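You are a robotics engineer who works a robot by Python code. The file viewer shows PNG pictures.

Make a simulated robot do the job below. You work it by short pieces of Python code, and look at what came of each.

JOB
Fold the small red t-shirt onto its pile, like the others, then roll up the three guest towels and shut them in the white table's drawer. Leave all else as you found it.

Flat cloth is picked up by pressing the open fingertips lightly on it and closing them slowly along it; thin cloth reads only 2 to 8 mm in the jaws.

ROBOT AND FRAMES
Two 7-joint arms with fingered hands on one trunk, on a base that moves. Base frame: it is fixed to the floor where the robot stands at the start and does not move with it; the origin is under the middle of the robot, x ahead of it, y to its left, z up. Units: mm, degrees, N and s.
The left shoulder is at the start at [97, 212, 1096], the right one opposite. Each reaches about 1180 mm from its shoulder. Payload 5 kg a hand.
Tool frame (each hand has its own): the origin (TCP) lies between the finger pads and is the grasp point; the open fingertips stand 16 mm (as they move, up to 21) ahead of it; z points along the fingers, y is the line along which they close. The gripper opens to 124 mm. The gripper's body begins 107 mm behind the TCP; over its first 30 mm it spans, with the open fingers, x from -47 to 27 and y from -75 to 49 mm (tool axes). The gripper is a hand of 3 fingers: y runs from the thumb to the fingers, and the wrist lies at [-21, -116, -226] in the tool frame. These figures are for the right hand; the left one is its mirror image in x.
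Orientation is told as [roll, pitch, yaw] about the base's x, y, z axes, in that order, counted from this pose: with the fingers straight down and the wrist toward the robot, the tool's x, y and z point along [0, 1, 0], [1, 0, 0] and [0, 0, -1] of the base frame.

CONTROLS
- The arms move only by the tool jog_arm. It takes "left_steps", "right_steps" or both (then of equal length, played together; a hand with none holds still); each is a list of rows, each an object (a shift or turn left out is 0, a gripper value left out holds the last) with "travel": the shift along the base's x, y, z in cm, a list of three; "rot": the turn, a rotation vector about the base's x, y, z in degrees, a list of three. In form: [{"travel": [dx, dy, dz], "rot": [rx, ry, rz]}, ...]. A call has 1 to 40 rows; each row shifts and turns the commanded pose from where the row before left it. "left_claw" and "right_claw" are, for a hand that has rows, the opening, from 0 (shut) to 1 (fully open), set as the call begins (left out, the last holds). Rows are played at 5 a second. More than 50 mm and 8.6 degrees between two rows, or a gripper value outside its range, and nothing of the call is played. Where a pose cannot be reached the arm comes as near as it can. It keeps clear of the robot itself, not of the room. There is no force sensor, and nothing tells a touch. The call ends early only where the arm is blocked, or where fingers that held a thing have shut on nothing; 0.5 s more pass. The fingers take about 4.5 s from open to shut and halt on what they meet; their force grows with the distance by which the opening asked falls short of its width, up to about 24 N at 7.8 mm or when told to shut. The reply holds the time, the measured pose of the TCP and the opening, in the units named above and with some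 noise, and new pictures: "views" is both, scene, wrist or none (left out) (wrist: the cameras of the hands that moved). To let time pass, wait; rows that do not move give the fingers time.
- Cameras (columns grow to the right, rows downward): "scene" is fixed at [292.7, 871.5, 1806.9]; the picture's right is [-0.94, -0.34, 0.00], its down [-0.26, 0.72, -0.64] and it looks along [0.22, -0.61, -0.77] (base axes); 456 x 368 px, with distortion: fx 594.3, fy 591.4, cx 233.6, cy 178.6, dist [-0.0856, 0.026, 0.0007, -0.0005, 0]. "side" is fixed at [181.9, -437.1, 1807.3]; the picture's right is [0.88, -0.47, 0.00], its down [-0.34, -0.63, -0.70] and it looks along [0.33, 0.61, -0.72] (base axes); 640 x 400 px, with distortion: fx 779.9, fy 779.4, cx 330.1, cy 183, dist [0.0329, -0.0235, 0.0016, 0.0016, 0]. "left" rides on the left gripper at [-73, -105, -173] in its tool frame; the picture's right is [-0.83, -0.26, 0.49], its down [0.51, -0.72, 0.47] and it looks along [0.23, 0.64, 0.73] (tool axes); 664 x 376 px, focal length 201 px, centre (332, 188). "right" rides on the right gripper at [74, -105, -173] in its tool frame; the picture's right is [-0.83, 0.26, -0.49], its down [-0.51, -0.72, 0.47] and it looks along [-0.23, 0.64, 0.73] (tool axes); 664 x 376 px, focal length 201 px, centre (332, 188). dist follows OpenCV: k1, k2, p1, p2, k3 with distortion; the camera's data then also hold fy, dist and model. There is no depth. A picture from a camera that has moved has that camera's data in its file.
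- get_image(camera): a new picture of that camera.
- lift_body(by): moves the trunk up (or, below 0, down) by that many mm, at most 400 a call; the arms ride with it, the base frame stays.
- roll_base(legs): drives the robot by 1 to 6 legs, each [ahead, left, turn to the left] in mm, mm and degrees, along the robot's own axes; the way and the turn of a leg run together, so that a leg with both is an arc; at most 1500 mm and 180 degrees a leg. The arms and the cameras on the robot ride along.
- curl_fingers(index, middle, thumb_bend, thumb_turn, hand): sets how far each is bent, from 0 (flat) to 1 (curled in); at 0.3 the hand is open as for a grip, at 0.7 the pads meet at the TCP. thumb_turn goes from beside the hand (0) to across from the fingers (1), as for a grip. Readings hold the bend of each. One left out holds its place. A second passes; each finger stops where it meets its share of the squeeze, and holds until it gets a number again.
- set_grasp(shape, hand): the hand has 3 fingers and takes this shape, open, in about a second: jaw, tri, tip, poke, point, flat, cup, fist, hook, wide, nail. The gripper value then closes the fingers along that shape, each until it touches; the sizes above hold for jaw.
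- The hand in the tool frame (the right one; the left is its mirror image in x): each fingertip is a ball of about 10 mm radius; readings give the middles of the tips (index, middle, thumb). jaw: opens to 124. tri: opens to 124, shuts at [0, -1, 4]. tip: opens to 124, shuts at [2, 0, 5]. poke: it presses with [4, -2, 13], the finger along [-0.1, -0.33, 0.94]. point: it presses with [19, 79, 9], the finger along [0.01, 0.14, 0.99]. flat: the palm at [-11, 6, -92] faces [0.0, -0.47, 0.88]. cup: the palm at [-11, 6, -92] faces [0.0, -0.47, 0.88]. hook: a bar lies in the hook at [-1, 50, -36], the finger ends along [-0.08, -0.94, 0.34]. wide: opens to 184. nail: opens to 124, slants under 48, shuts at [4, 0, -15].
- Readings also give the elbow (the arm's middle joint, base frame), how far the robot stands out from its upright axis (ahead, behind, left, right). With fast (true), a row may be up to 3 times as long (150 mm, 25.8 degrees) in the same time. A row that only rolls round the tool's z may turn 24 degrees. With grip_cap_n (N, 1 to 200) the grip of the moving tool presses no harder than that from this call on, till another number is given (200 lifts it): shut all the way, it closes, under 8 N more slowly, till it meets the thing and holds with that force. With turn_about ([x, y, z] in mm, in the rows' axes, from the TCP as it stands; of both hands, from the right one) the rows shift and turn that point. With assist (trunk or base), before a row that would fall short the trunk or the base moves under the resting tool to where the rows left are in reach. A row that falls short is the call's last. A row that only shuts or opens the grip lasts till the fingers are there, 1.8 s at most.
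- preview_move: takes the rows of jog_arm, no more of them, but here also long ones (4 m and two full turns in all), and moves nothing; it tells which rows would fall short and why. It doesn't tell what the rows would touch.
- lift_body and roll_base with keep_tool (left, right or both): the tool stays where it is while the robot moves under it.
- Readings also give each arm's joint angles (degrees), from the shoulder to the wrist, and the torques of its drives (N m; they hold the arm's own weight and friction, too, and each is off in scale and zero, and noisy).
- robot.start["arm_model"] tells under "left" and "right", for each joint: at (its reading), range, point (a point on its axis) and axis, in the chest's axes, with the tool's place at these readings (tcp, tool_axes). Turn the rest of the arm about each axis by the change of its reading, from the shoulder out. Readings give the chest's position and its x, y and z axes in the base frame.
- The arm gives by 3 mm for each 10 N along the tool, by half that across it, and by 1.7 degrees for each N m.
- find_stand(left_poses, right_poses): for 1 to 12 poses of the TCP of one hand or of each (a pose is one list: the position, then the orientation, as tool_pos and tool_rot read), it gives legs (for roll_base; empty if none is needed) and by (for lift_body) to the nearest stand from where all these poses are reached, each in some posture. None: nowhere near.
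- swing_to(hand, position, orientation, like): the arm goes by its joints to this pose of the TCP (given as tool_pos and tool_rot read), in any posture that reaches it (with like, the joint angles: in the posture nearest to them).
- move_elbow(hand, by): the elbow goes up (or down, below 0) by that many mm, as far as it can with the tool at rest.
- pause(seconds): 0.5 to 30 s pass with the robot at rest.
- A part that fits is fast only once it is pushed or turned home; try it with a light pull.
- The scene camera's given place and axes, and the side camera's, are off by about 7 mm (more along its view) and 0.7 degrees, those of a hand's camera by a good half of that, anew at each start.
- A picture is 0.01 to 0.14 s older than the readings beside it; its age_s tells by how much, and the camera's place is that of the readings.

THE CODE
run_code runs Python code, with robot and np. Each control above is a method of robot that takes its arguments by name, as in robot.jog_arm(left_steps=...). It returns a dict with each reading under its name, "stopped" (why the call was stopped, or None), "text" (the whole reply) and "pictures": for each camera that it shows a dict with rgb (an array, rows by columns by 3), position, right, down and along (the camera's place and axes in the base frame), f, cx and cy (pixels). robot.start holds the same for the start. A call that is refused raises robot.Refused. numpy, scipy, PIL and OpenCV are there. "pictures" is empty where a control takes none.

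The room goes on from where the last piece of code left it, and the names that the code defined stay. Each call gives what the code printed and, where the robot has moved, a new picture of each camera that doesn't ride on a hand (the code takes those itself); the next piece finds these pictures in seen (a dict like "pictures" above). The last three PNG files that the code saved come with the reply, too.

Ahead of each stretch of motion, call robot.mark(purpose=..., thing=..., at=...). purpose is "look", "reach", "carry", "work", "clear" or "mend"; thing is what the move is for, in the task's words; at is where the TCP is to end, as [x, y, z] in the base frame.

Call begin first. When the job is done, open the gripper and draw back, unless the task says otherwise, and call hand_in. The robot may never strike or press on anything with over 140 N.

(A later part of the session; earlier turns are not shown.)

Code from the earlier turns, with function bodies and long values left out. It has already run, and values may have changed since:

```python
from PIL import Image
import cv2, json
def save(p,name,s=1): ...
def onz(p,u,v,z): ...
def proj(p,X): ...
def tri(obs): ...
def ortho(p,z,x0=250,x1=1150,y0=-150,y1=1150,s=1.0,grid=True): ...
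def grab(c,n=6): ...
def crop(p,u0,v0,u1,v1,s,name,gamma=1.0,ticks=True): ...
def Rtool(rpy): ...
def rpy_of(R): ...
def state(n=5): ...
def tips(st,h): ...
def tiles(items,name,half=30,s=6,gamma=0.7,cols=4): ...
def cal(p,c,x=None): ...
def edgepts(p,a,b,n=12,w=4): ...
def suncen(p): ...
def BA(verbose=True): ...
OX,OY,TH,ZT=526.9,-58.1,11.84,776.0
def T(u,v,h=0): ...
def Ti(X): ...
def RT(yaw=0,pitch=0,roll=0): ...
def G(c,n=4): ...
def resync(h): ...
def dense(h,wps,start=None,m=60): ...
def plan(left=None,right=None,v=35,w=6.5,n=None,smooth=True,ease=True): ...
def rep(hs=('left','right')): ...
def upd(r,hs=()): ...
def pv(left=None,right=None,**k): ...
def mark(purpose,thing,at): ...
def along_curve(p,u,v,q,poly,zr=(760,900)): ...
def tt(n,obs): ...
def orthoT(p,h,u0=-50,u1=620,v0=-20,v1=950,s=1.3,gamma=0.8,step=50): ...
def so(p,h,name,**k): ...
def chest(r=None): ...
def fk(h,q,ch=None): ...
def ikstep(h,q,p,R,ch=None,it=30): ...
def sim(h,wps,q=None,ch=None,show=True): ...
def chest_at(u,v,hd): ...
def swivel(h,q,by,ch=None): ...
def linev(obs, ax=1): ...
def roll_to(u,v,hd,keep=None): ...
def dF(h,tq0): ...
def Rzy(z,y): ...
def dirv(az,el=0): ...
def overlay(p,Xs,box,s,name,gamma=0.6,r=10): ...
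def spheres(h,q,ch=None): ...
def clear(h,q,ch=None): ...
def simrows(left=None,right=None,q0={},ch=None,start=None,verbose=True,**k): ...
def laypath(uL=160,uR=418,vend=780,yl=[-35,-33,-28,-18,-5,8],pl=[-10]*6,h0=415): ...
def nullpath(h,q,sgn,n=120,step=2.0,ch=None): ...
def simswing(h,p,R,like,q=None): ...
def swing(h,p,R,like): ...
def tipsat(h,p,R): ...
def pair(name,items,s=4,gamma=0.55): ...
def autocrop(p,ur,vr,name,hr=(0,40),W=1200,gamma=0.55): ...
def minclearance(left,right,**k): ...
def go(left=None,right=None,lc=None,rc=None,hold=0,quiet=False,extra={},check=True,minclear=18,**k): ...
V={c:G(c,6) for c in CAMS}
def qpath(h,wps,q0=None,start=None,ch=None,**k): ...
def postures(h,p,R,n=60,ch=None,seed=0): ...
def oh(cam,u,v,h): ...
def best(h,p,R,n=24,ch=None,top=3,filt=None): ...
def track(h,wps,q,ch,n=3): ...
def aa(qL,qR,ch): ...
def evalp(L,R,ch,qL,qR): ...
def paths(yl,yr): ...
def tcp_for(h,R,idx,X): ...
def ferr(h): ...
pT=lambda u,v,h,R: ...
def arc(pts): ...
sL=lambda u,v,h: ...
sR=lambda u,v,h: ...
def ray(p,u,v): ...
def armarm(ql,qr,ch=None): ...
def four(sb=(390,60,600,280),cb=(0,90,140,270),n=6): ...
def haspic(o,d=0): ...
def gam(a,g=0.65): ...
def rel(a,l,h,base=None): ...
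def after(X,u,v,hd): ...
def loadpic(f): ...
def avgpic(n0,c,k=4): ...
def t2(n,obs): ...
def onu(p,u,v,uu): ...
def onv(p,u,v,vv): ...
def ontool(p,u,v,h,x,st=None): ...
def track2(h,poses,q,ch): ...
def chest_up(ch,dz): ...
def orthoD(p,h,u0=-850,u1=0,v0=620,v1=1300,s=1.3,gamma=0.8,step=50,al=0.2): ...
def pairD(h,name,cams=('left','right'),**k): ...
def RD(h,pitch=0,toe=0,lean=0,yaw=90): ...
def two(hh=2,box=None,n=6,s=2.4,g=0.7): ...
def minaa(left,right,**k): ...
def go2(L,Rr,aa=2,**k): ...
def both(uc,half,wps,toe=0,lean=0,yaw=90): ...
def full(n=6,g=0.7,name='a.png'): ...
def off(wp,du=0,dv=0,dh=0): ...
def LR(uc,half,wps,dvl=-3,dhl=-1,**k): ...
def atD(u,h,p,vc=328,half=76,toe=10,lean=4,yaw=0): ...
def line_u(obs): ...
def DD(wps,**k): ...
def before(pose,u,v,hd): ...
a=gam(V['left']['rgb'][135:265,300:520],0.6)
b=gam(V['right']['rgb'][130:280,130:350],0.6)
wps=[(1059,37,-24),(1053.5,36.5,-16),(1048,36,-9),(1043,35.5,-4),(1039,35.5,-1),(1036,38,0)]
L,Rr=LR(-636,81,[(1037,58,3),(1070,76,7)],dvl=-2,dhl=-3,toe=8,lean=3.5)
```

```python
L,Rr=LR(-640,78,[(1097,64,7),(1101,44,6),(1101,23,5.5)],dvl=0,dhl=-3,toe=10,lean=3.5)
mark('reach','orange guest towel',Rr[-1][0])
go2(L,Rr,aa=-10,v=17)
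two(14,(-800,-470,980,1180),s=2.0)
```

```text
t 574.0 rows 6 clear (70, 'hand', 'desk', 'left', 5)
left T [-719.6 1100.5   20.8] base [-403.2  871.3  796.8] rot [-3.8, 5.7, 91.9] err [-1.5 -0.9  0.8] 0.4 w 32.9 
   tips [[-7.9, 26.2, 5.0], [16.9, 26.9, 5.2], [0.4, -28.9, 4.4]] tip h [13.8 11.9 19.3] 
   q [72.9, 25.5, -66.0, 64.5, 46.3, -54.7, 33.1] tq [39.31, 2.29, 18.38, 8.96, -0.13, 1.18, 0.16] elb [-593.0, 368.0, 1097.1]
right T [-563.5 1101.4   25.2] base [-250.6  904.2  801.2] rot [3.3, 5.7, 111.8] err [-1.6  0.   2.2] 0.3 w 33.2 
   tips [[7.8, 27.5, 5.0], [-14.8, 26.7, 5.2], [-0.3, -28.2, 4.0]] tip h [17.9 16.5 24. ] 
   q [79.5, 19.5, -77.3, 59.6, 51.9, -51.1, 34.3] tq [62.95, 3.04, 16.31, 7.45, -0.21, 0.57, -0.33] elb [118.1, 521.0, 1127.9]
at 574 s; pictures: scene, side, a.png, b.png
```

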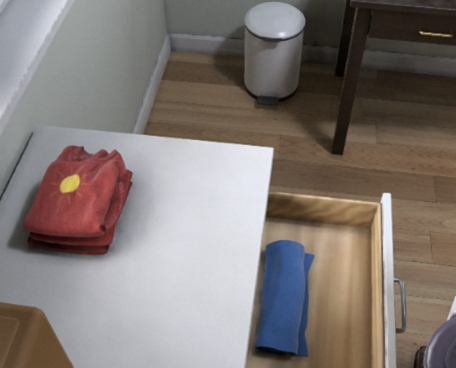

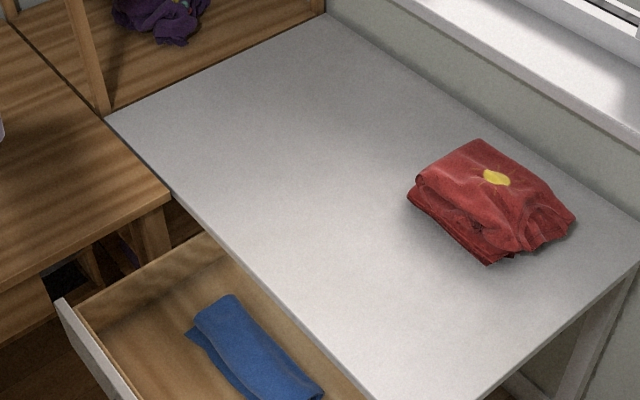

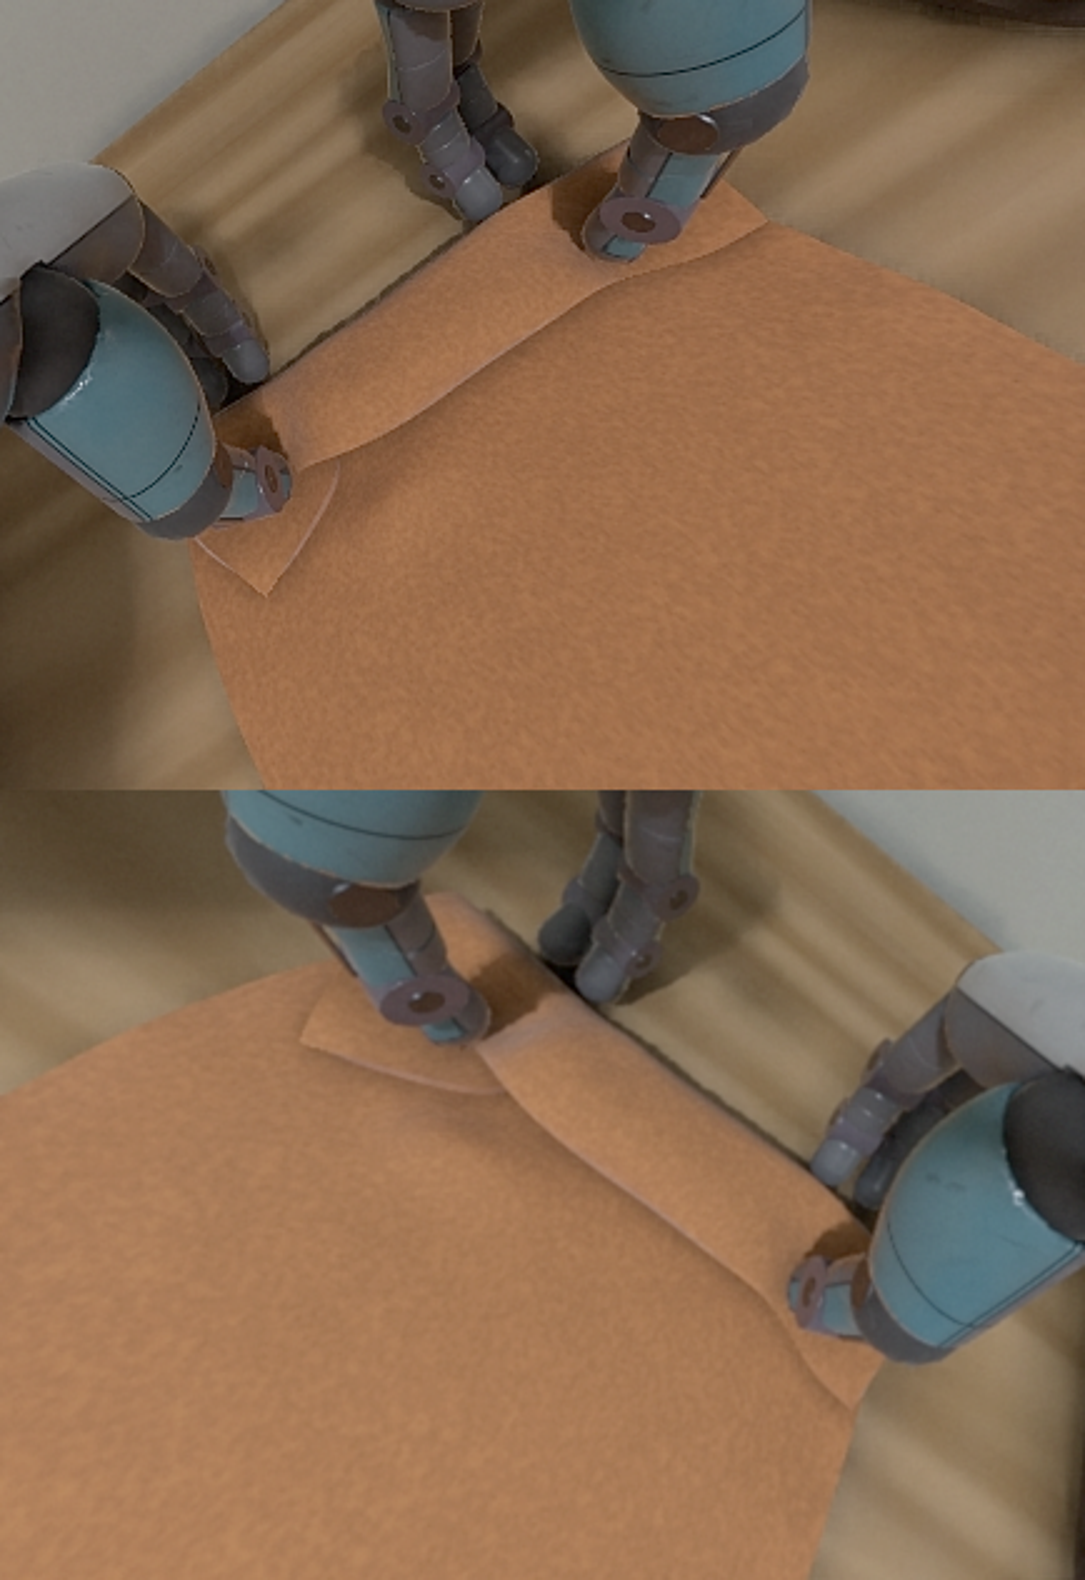

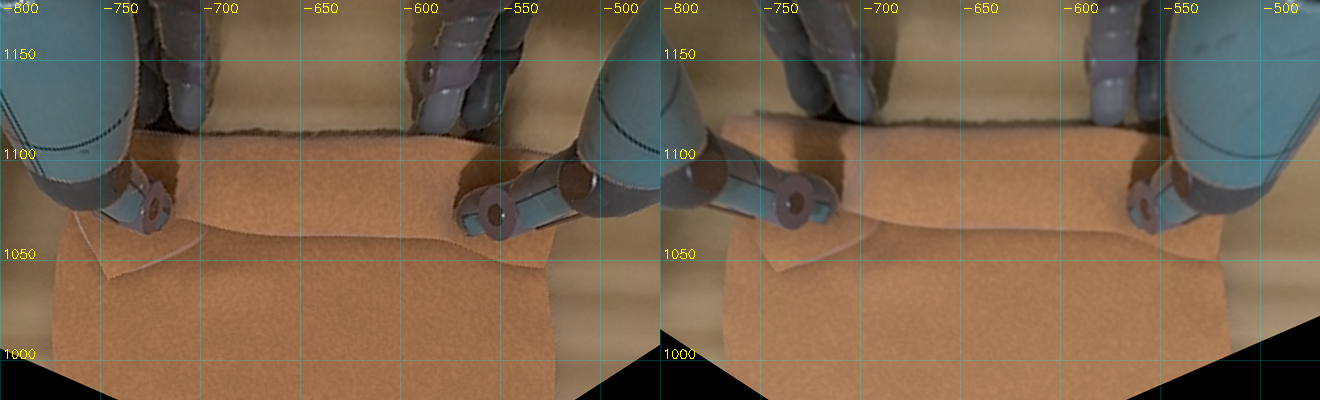

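```python
L,Rr=LR(-640,78,[(1101,20.5,3),(1099,20.5,3.2),(1097,20.7,3.5),(1095.5,21,3.5),(1094,21.3,3.5),(1093,21.5,3)],dvl=0,dhl=-3.5,toe=10,lean=3.5)
mark('reach','orange guest towel',Rr[-1][0])
go2(L,Rr,aa=-10,lc=0,rc=0,n=6,ease=False,hold=2)
two(14,(-800,-470,980,1180),s=2.0)
```

```text
t 576.2 rows 8 clear (68, 'hand', 'desk', 'left', 1)
left T [-719.8 1092.3   21. ] base [-401.7  863.3  797. ] rot [-3.6, 3.1, 91.8] err [-1.6 -1.   3. ] 0.1 w 0.0 
   tips [[-10.0, 3.9, 5.1], [15.7, 2.4, 4.0], [0.9, -14.3, 3.9]] tip h [16.3 15.9 17.8] 
   q [71.5, 27.2, -65.8, 68.4, 42.9, -53.5, 36.1] tq [36.37, 4.02, 17.6, 6.92, -0.29, 0.43, 0.01] elb [-604.0, 356.0, 1088.9]
right T [-564.6 1092.6   25.2] base [-249.9  895.4  801.2] rot [3.3, 3.0, 112.0] err [-2.5 -0.9  3.7] 0.3 w 2.2 
   tips [[4.9, 3.4, 3.9], [-14.8, 1.8, 3.9], [-1.0, -19.7, 3.0]] tip h [21.4 20.4 23.2] 
   q [78.9, 21.7, -78.4, 64.1, 48.6, -49.3, 38.4] tq [57.5, 6.12, 15.68, 5.86, -0.71, 0.29, -0.31] elb [135.9, 516.9, 1124.1]
at 577 s; pictures: scene, side, a.png, b.png
```

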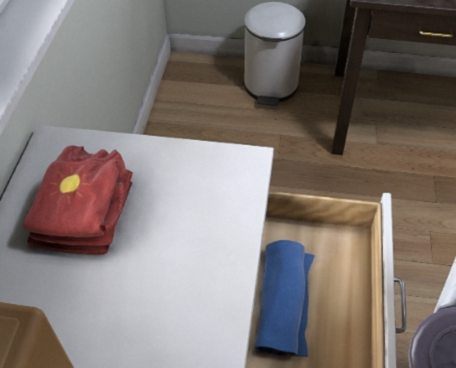

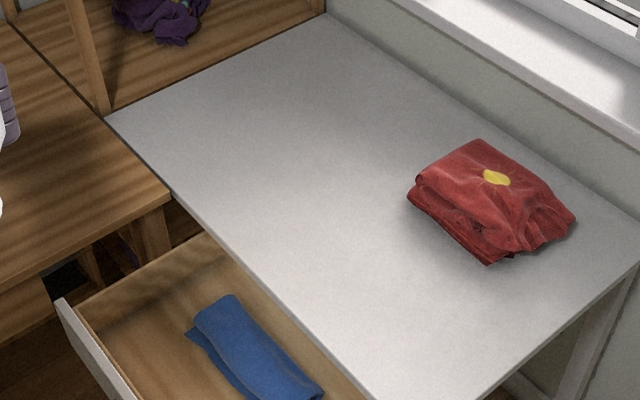

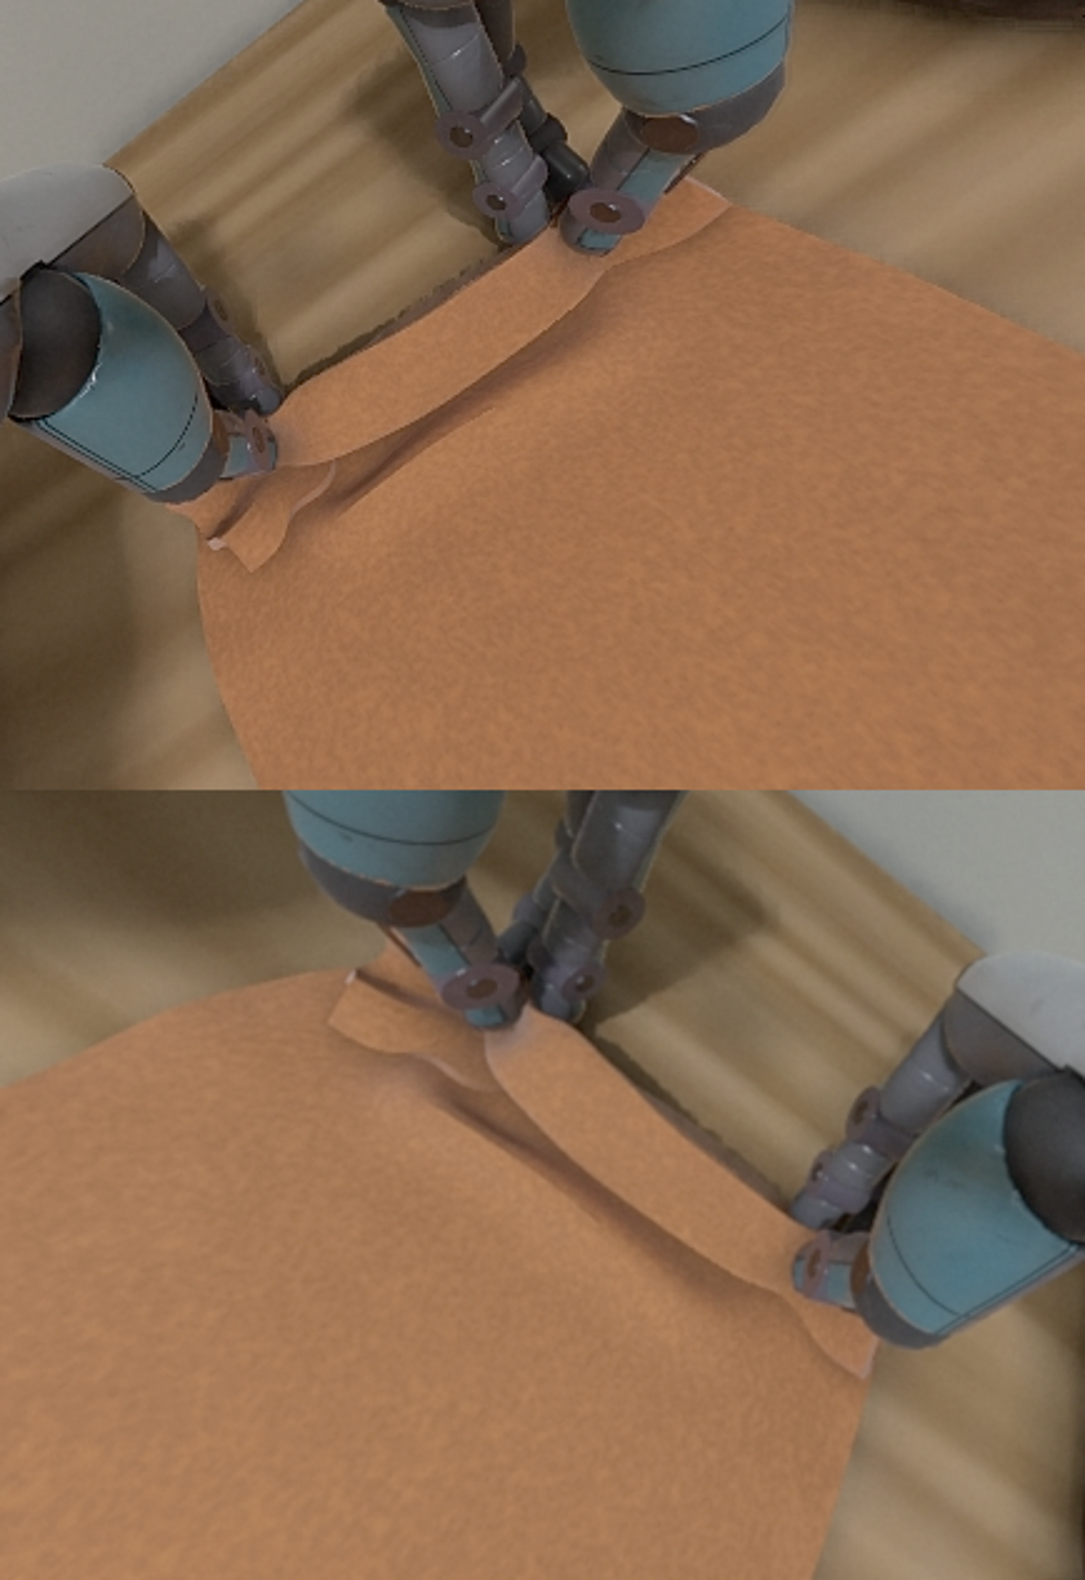

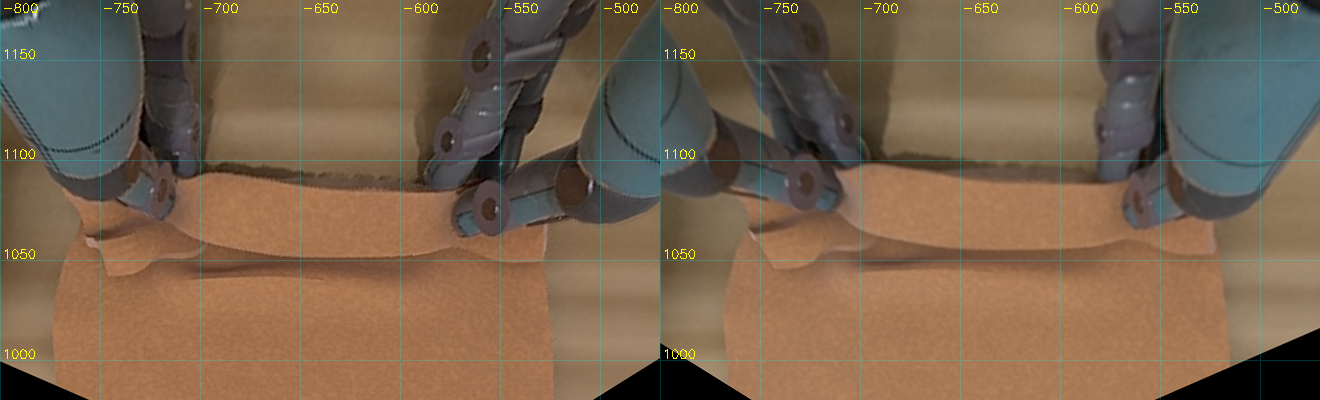

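```python
L,Rr=LR(-640,78.5,[(1092,44,-3),(1078,58,-14)],dvl=-3,dhl=-3.5,toe=9,lean=3.5)
mark('work','orange guest towel',Rr[-1][0])
go2(L,Rr,aa=-10,v=13)
two(14,(-800,-470,980,1180),s=2.0)
```

```text
t 578.3 rows 5 clear (77, 'hand', 'desk', 'left', 0)
left T [-720.8 1074.4   55.4] base [-399.   845.6  831.4] rot [-3.6, -14.0, 92.9] err [-2.1 -1.   0.9] 0.1 w 0.0 
   tips [[-7.7, 3.7, 4.9], [15.4, 3.9, 4.6], [2.2, -13.2, 3.7]] tip h [52.  51.  48.5] 
   q [64.3, 34.1, -63.1, 84.8, 20.3, -46.8, 53.1] tq [34.28, 4.9, 21.67, 10.25, -0.41, 1.0, 0.0] elb [-647.8, 296.1, 1064.9]
right T [-562.9 1078.3   58.3] base [-245.3  881.8  834.3] rot [3.3, -14.1, 111.0] err [-1.5  0.   0.3] 0.2 w 0.0 
   tips [[8.0, 3.8, 4.9], [-16.3, 1.3, 4.8], [0.1, -19.1, 2.4]] tip h [54.9 53.1 51.3] 
   q [73.0, 29.3, -75.5, 80.6, 22.3, -43.8, 58.0] tq [60.56, 7.9, 21.49, 9.59, -0.73, 0.7, -0.26] elb [202.1, 485.1, 1099.0]
at 578 s; pictures: scene, side, a.png, b.png
```

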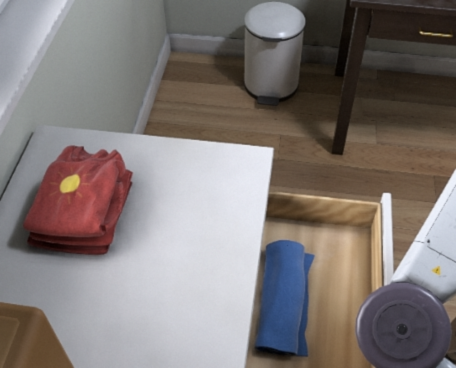

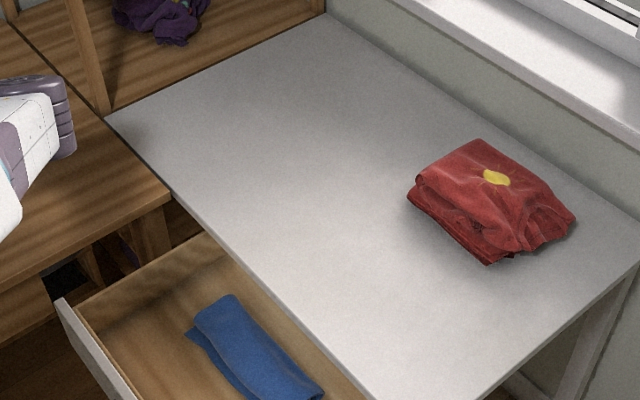

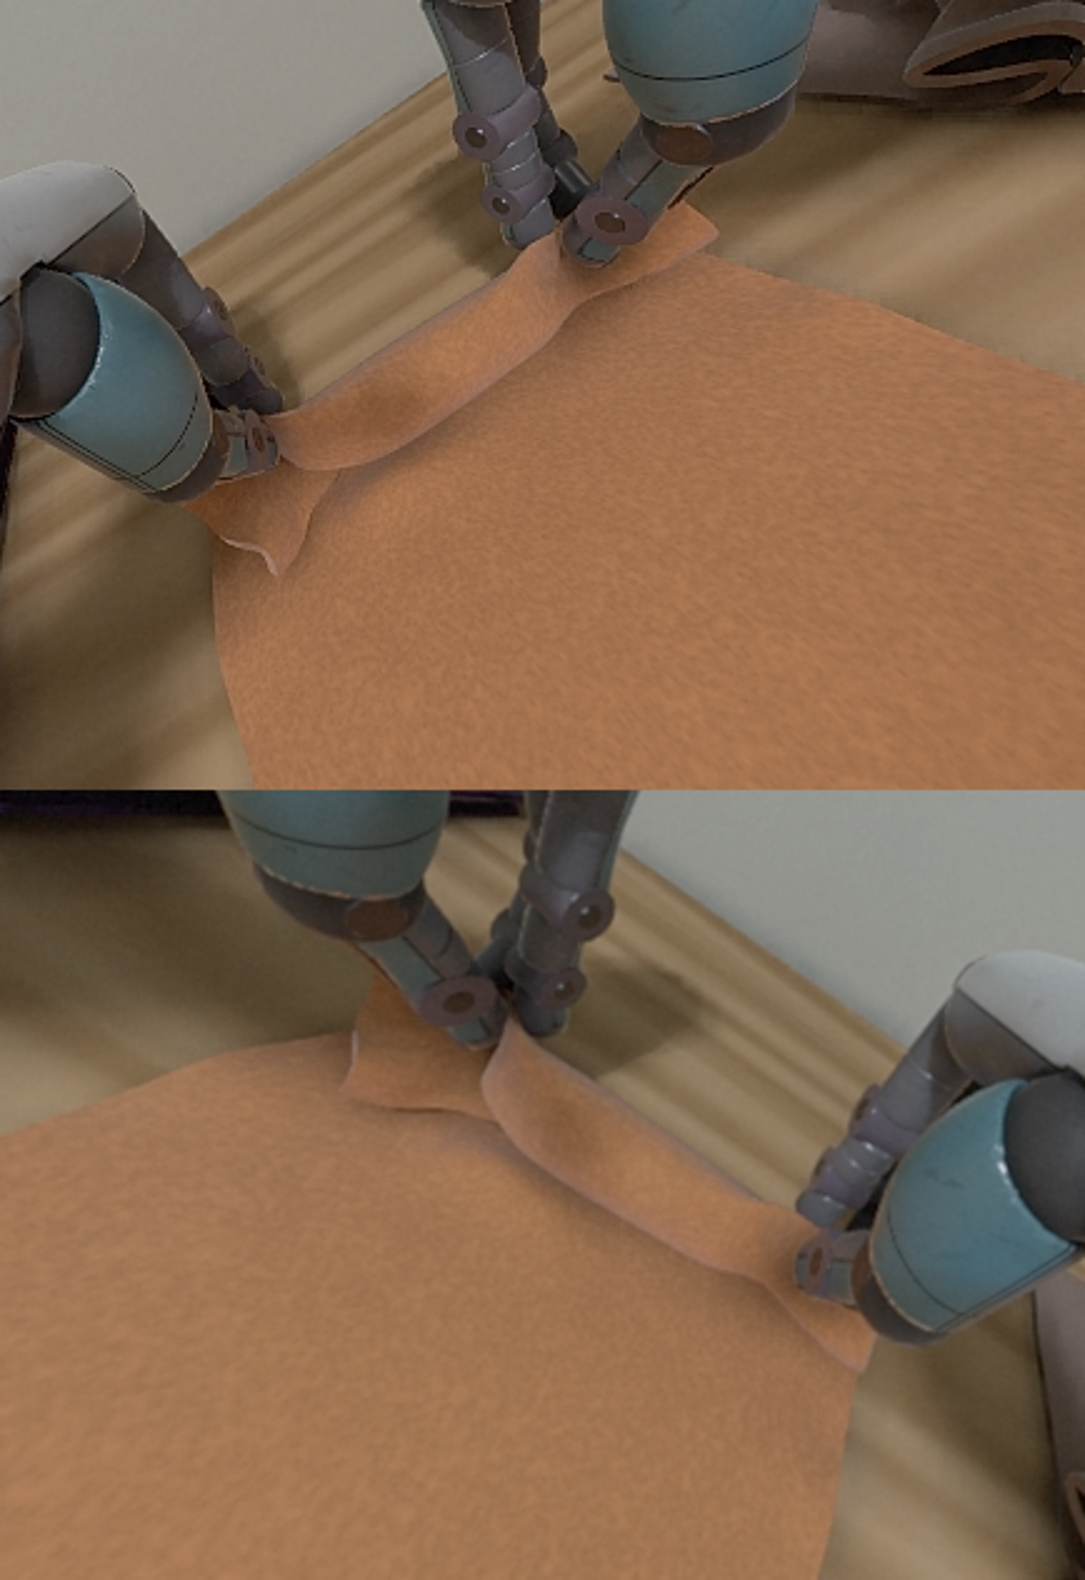

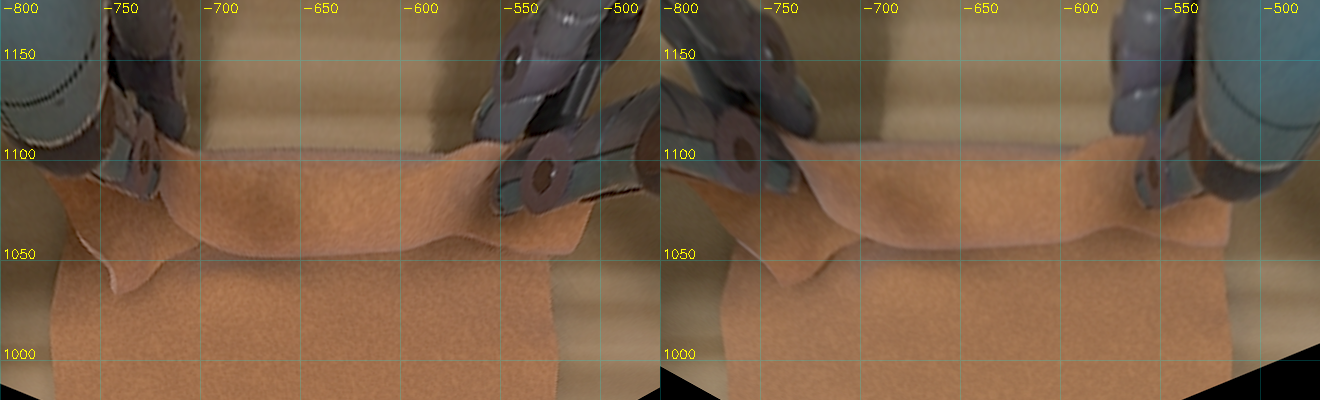

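```python
L,Rr=LR(-640,78.5,[(1056,57,-24),(1034,47,-30),(1016,39,-31)],dvl=-3,dhl=-3.5,toe=9,lean=3.5)
mark('work','orange guest towel',Rr[-1][0])
go2(L,Rr,aa=-10,v=13)
two(14,(-800,-470,920,1120),s=2.0)
```

```text
t 580.3 rows 7 clear (71, 'fore', 'towels', 'right', 6)
left T [-720.4 1012.5   36.2] base [-385.9  785.1  812.2] rot [-3.6, -30.8, 93.0] err [-1.7 -0.8  0.7] 0.2 w 0.0 
   tips [[-7.7, 3.7, 4.9], [16.3, 4.6, 4.0], [2.2, -13.2, 3.7]] tip h [34.3 34.2 26.2] 
   q [47.1, 36.2, -54.5, 95.6, -13.4, -39.8, 70.1] tq [27.42, 6.98, 18.03, 13.35, -0.46, 0.66, 0.11] elb [-649.0, 200.1, 994.0]
right T [-563.1 1016.4   39.6] base [-232.8  821.1  815.6] rot [3.5, -31.0, 110.7] err [-1.7  0.   0.6] 0.1 w 0.0 
   tips [[8.0, 3.8, 4.9], [-16.3, 1.3, 4.8], [0.0, -17.9, 2.8]] tip h [37.8 35.3 28. ] 
   q [56.2, 33.3, -66.4, 92.4, -13.7, -39.9, 75.7] tq [48.69, 9.19, 18.07, 13.96, -0.87, 0.53, -0.31] elb [246.9, 402.1, 1018.1]
at 580 s; pictures: scene, side, a.png, b.png
```

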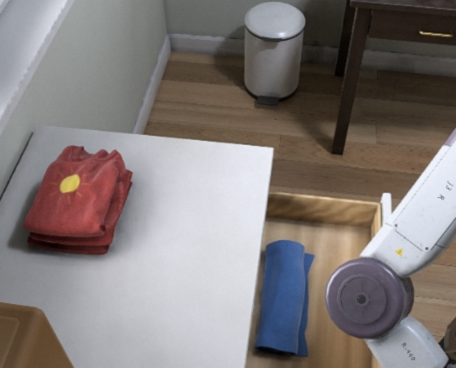

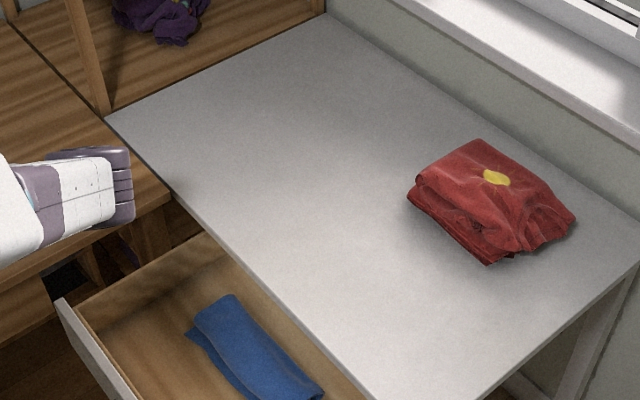

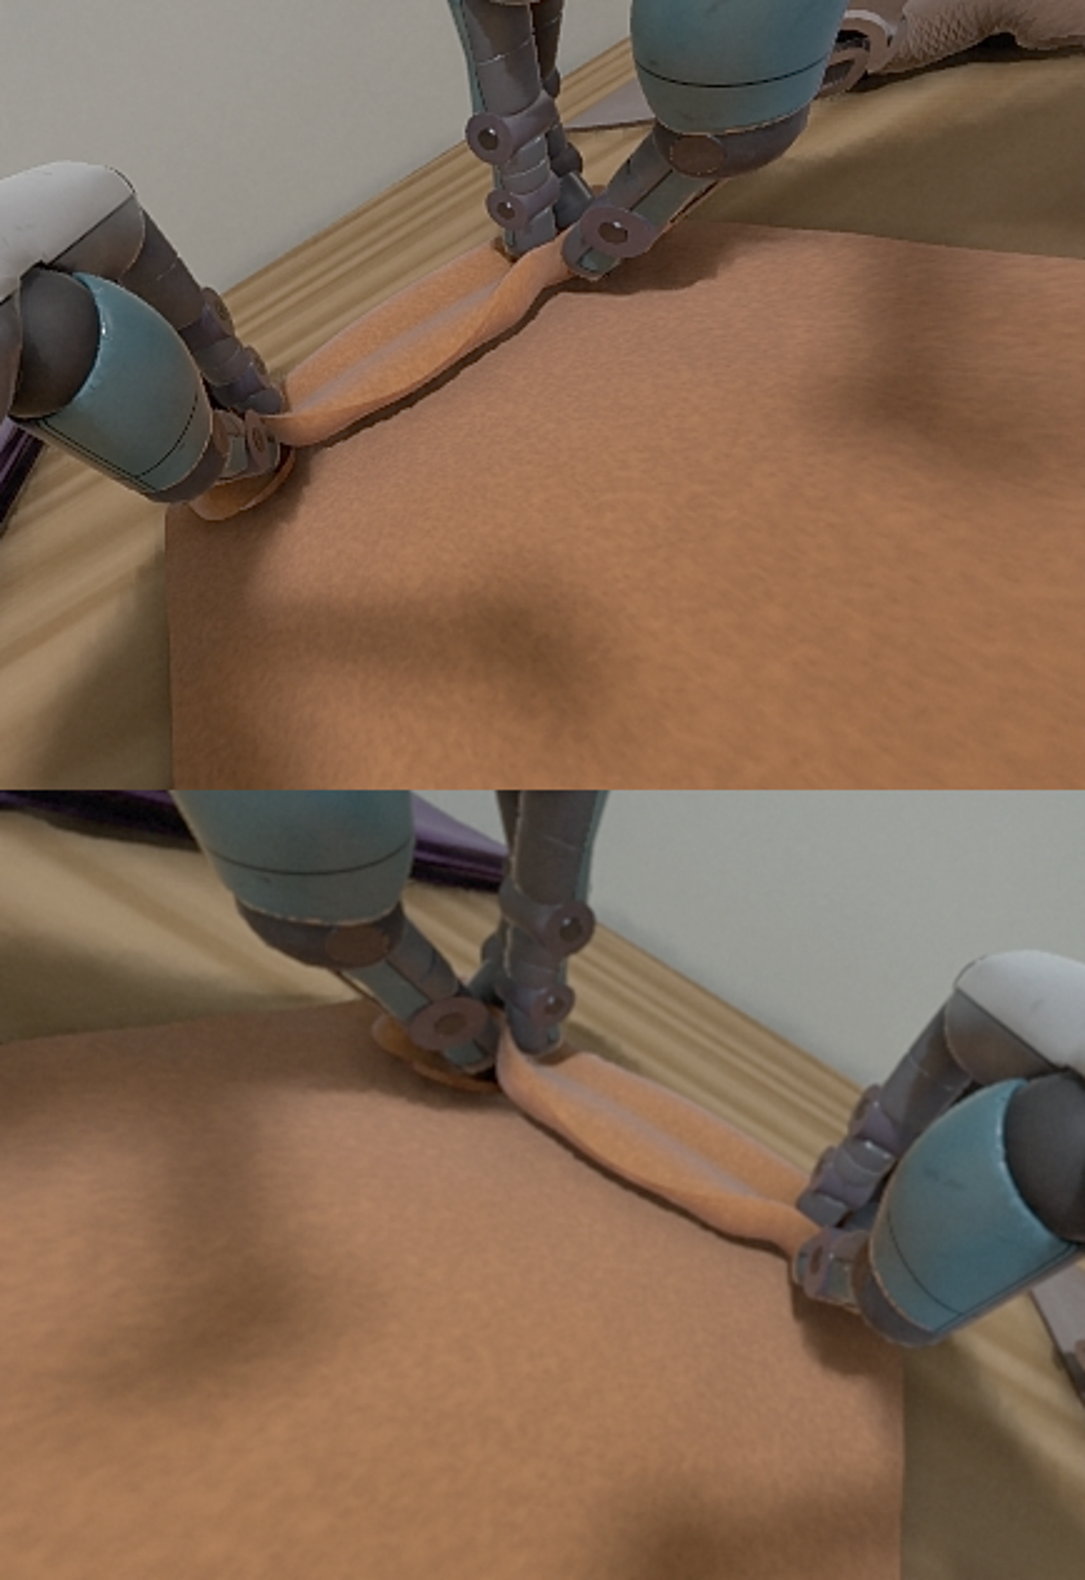

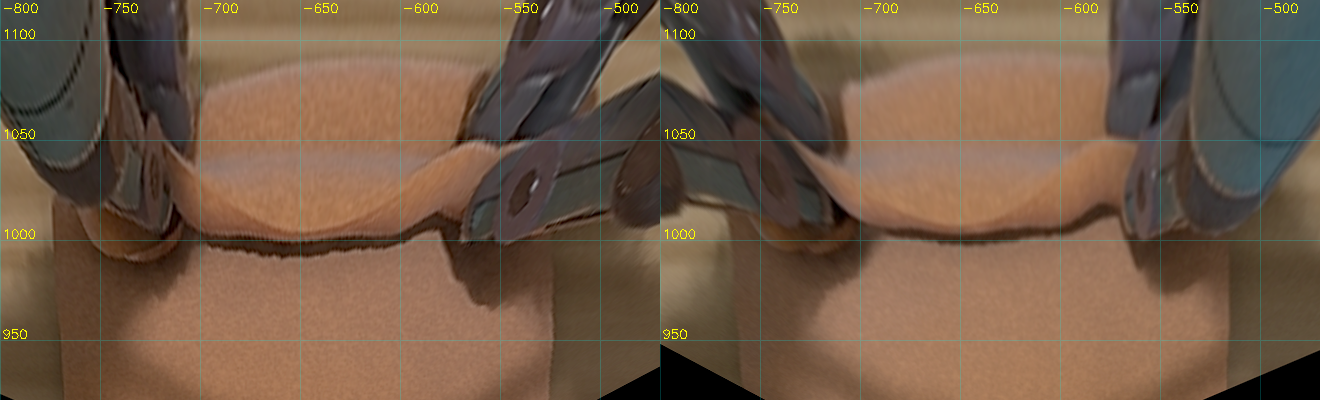

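```python
def release(uc,half,v,h,dvl=-3,dhl=-3.5,op=0.28,up=(30,76),yaw=90,toe=9):
    wps=[(v-5,h+1,-24),(v-11,h+1,-16),(v-17,h+0.5,-9),(v-22,h,-4),(v-26,h,-1),(v-29,h+2,0)]
    L,Rr=LR(uc,half,wps,dvl=dvl,dhl=dhl,toe=toe,lean=3.5,yaw=yaw)
    go2(L,Rr,aa=-10,n=6,ease=False,lc=op,rc=op,quiet=True,v=9,w=8)
    L,Rr=LR(uc,half,[(v-28,h+23,3),(v-28+up[0],up[1],7)],dvl=dvl/2,dhl=dhl,toe=toe,lean=3.5,yaw=yaw)
    mark('reach',THING,Rr[-1][0])
    go2(L,Rr,aa=-10,v=16)
THING='orange guest towel'
mark('work',THING,T(-561,987,41))
release(-640,78.5,1016,39,up=(30,80))
two(18,(-800,-470,920,1120),s=2.0)
```

```text
t 583.8 rows 6 clear (96, 'hand', 'desk', 'left', 0)
left T [-720.2 1016.1   76.7] base [-386.5  788.6  852.7] rot [-3.8, 7.0, 92.9] err [-1.6 -0.8  0.2] 0.3 w 35.6 
   tips [[-9.4, 27.5, 5.1], [15.2, 27.6, 4.9], [0.2, -29.4, 3.1]] tip h [68.9 67.5 77.2] 
   q [69.4, 33.7, -62.6, 86.3, 42.4, -66.6, 43.0] tq [35.6, 4.03, 21.96, 9.16, -0.24, 0.83, 0.13] elb [-647.9, 320.9, 1092.0]
right T [-563.7 1017.9   80.3] base [-233.7  822.5  856.3] rot [3.5, 7.1, 110.8] err [-2.2 -0.5  0.3] 0.1 w 36.0 
   tips [[7.9, 26.6, 4.9], [-15.2, 26.8, 3.8], [0.5, -27.2, 3.2]] tip h [72.6 72.3 80.5] 
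   q [78.5, 28.9, -75.5, 82.3, 47.3, -62.2, 45.8] tq [60.5, 6.42, 22.12, 9.47, -0.45, 0.82, -0.2] elb [196.1, 506.0, 1132.8]
at 584 s; pictures: scene, side, a.png, b.png
```

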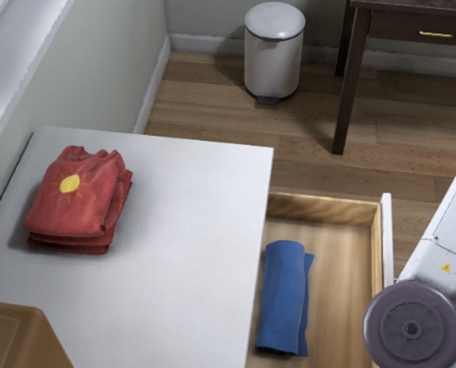

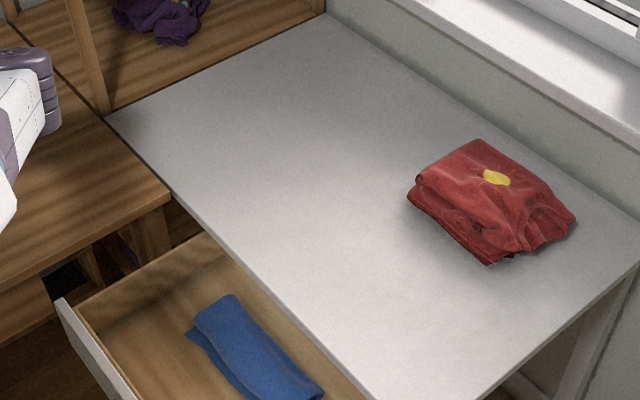

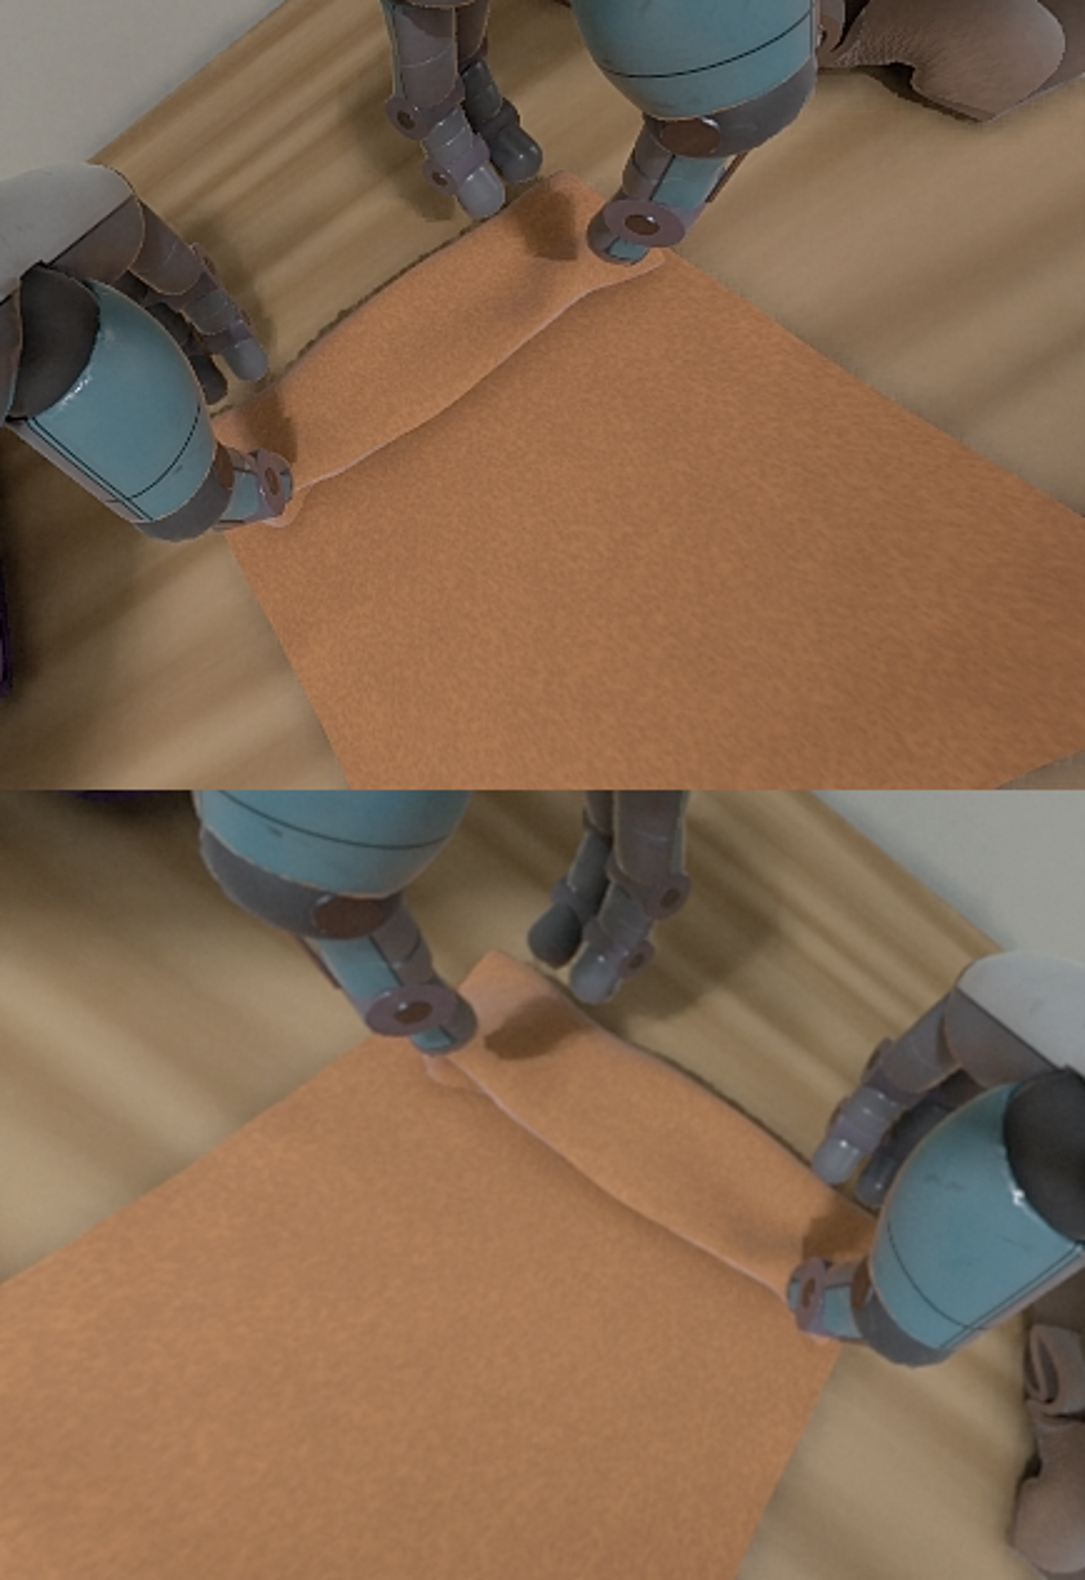

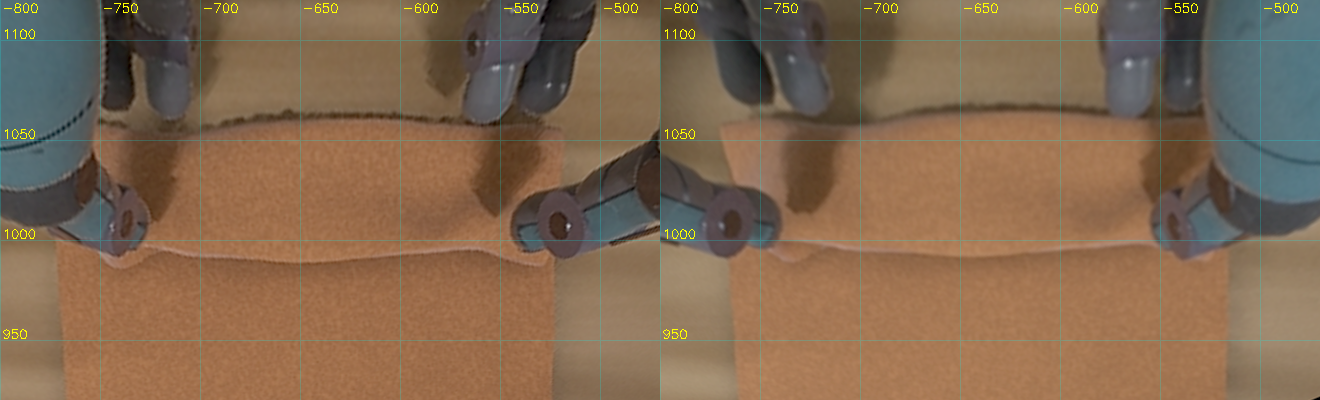

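```python
print('near edge',Ti(onz(V['left'],230+1040/2.5,60+772/2.5,ZT+7)) if True else '')
L,Rr=LR(-643,75,[(1027,62,3),(1028,42,0),(1028,24,0)],dvl=-2,dhl=-3.5,toe=9,lean=4)
print(minaa(L,Rr))
mark('reach',THING,Rr[-1][0])
go2(L,Rr,aa=-10,lc=0.7,rc=0.7,n=10)
two(14,(-800,-470,920,1120),s=2.0)
```

```text
near edge [-582.38359374  815.29842074    7.        ]
(3, 'cam', 'cam')
t 586.3 rows 10 clear (73, 'hand', 'desk', 'left', 9)
left T [-719.6 1026.1   21. ] base [-387.9  798.5  797. ] rot [-4.3, -0.1, 92.9] err [-1.6 -0.3  0.5] 0.3 w 85.9 
   tips [[-9.0, 51.5, 5.0], [15.7, 53.7, 5.9], [0.2, -54.4, 4.0]] tip h [16.8 14.  16.9] 
   q [64.7, 33.5, -63.4, 84.4, 33.6, -55.9, 46.2] tq [34.21, 4.58, 20.79, 10.22, -0.26, 1.2, 0.08] elb [-644.0, 299.9, 1064.0]
right T [-570.3 1028.7   23.6] base [-242.3  831.7  799.6] rot [3.8, 0.2, 110.8] err [-2.4  0.2 -0.4] 0.3 w 85.2 
   tips [[8.8, 53.8, 4.6], [-15.9, 53.2, 3.9], [0.0, -53.6, 3.7]] tip h [19.4 18.5 20.1] 
   q [73.9, 28.1, -76.6, 80.1, 37.4, -52.9, 50.0] tq [59.76, 6.58, 20.97, 10.68, -0.64, 1.02, -0.08] elb [191.9, 490.1, 1100.0]
at 586 s; pictures: scene, side, a.png, b.png
```

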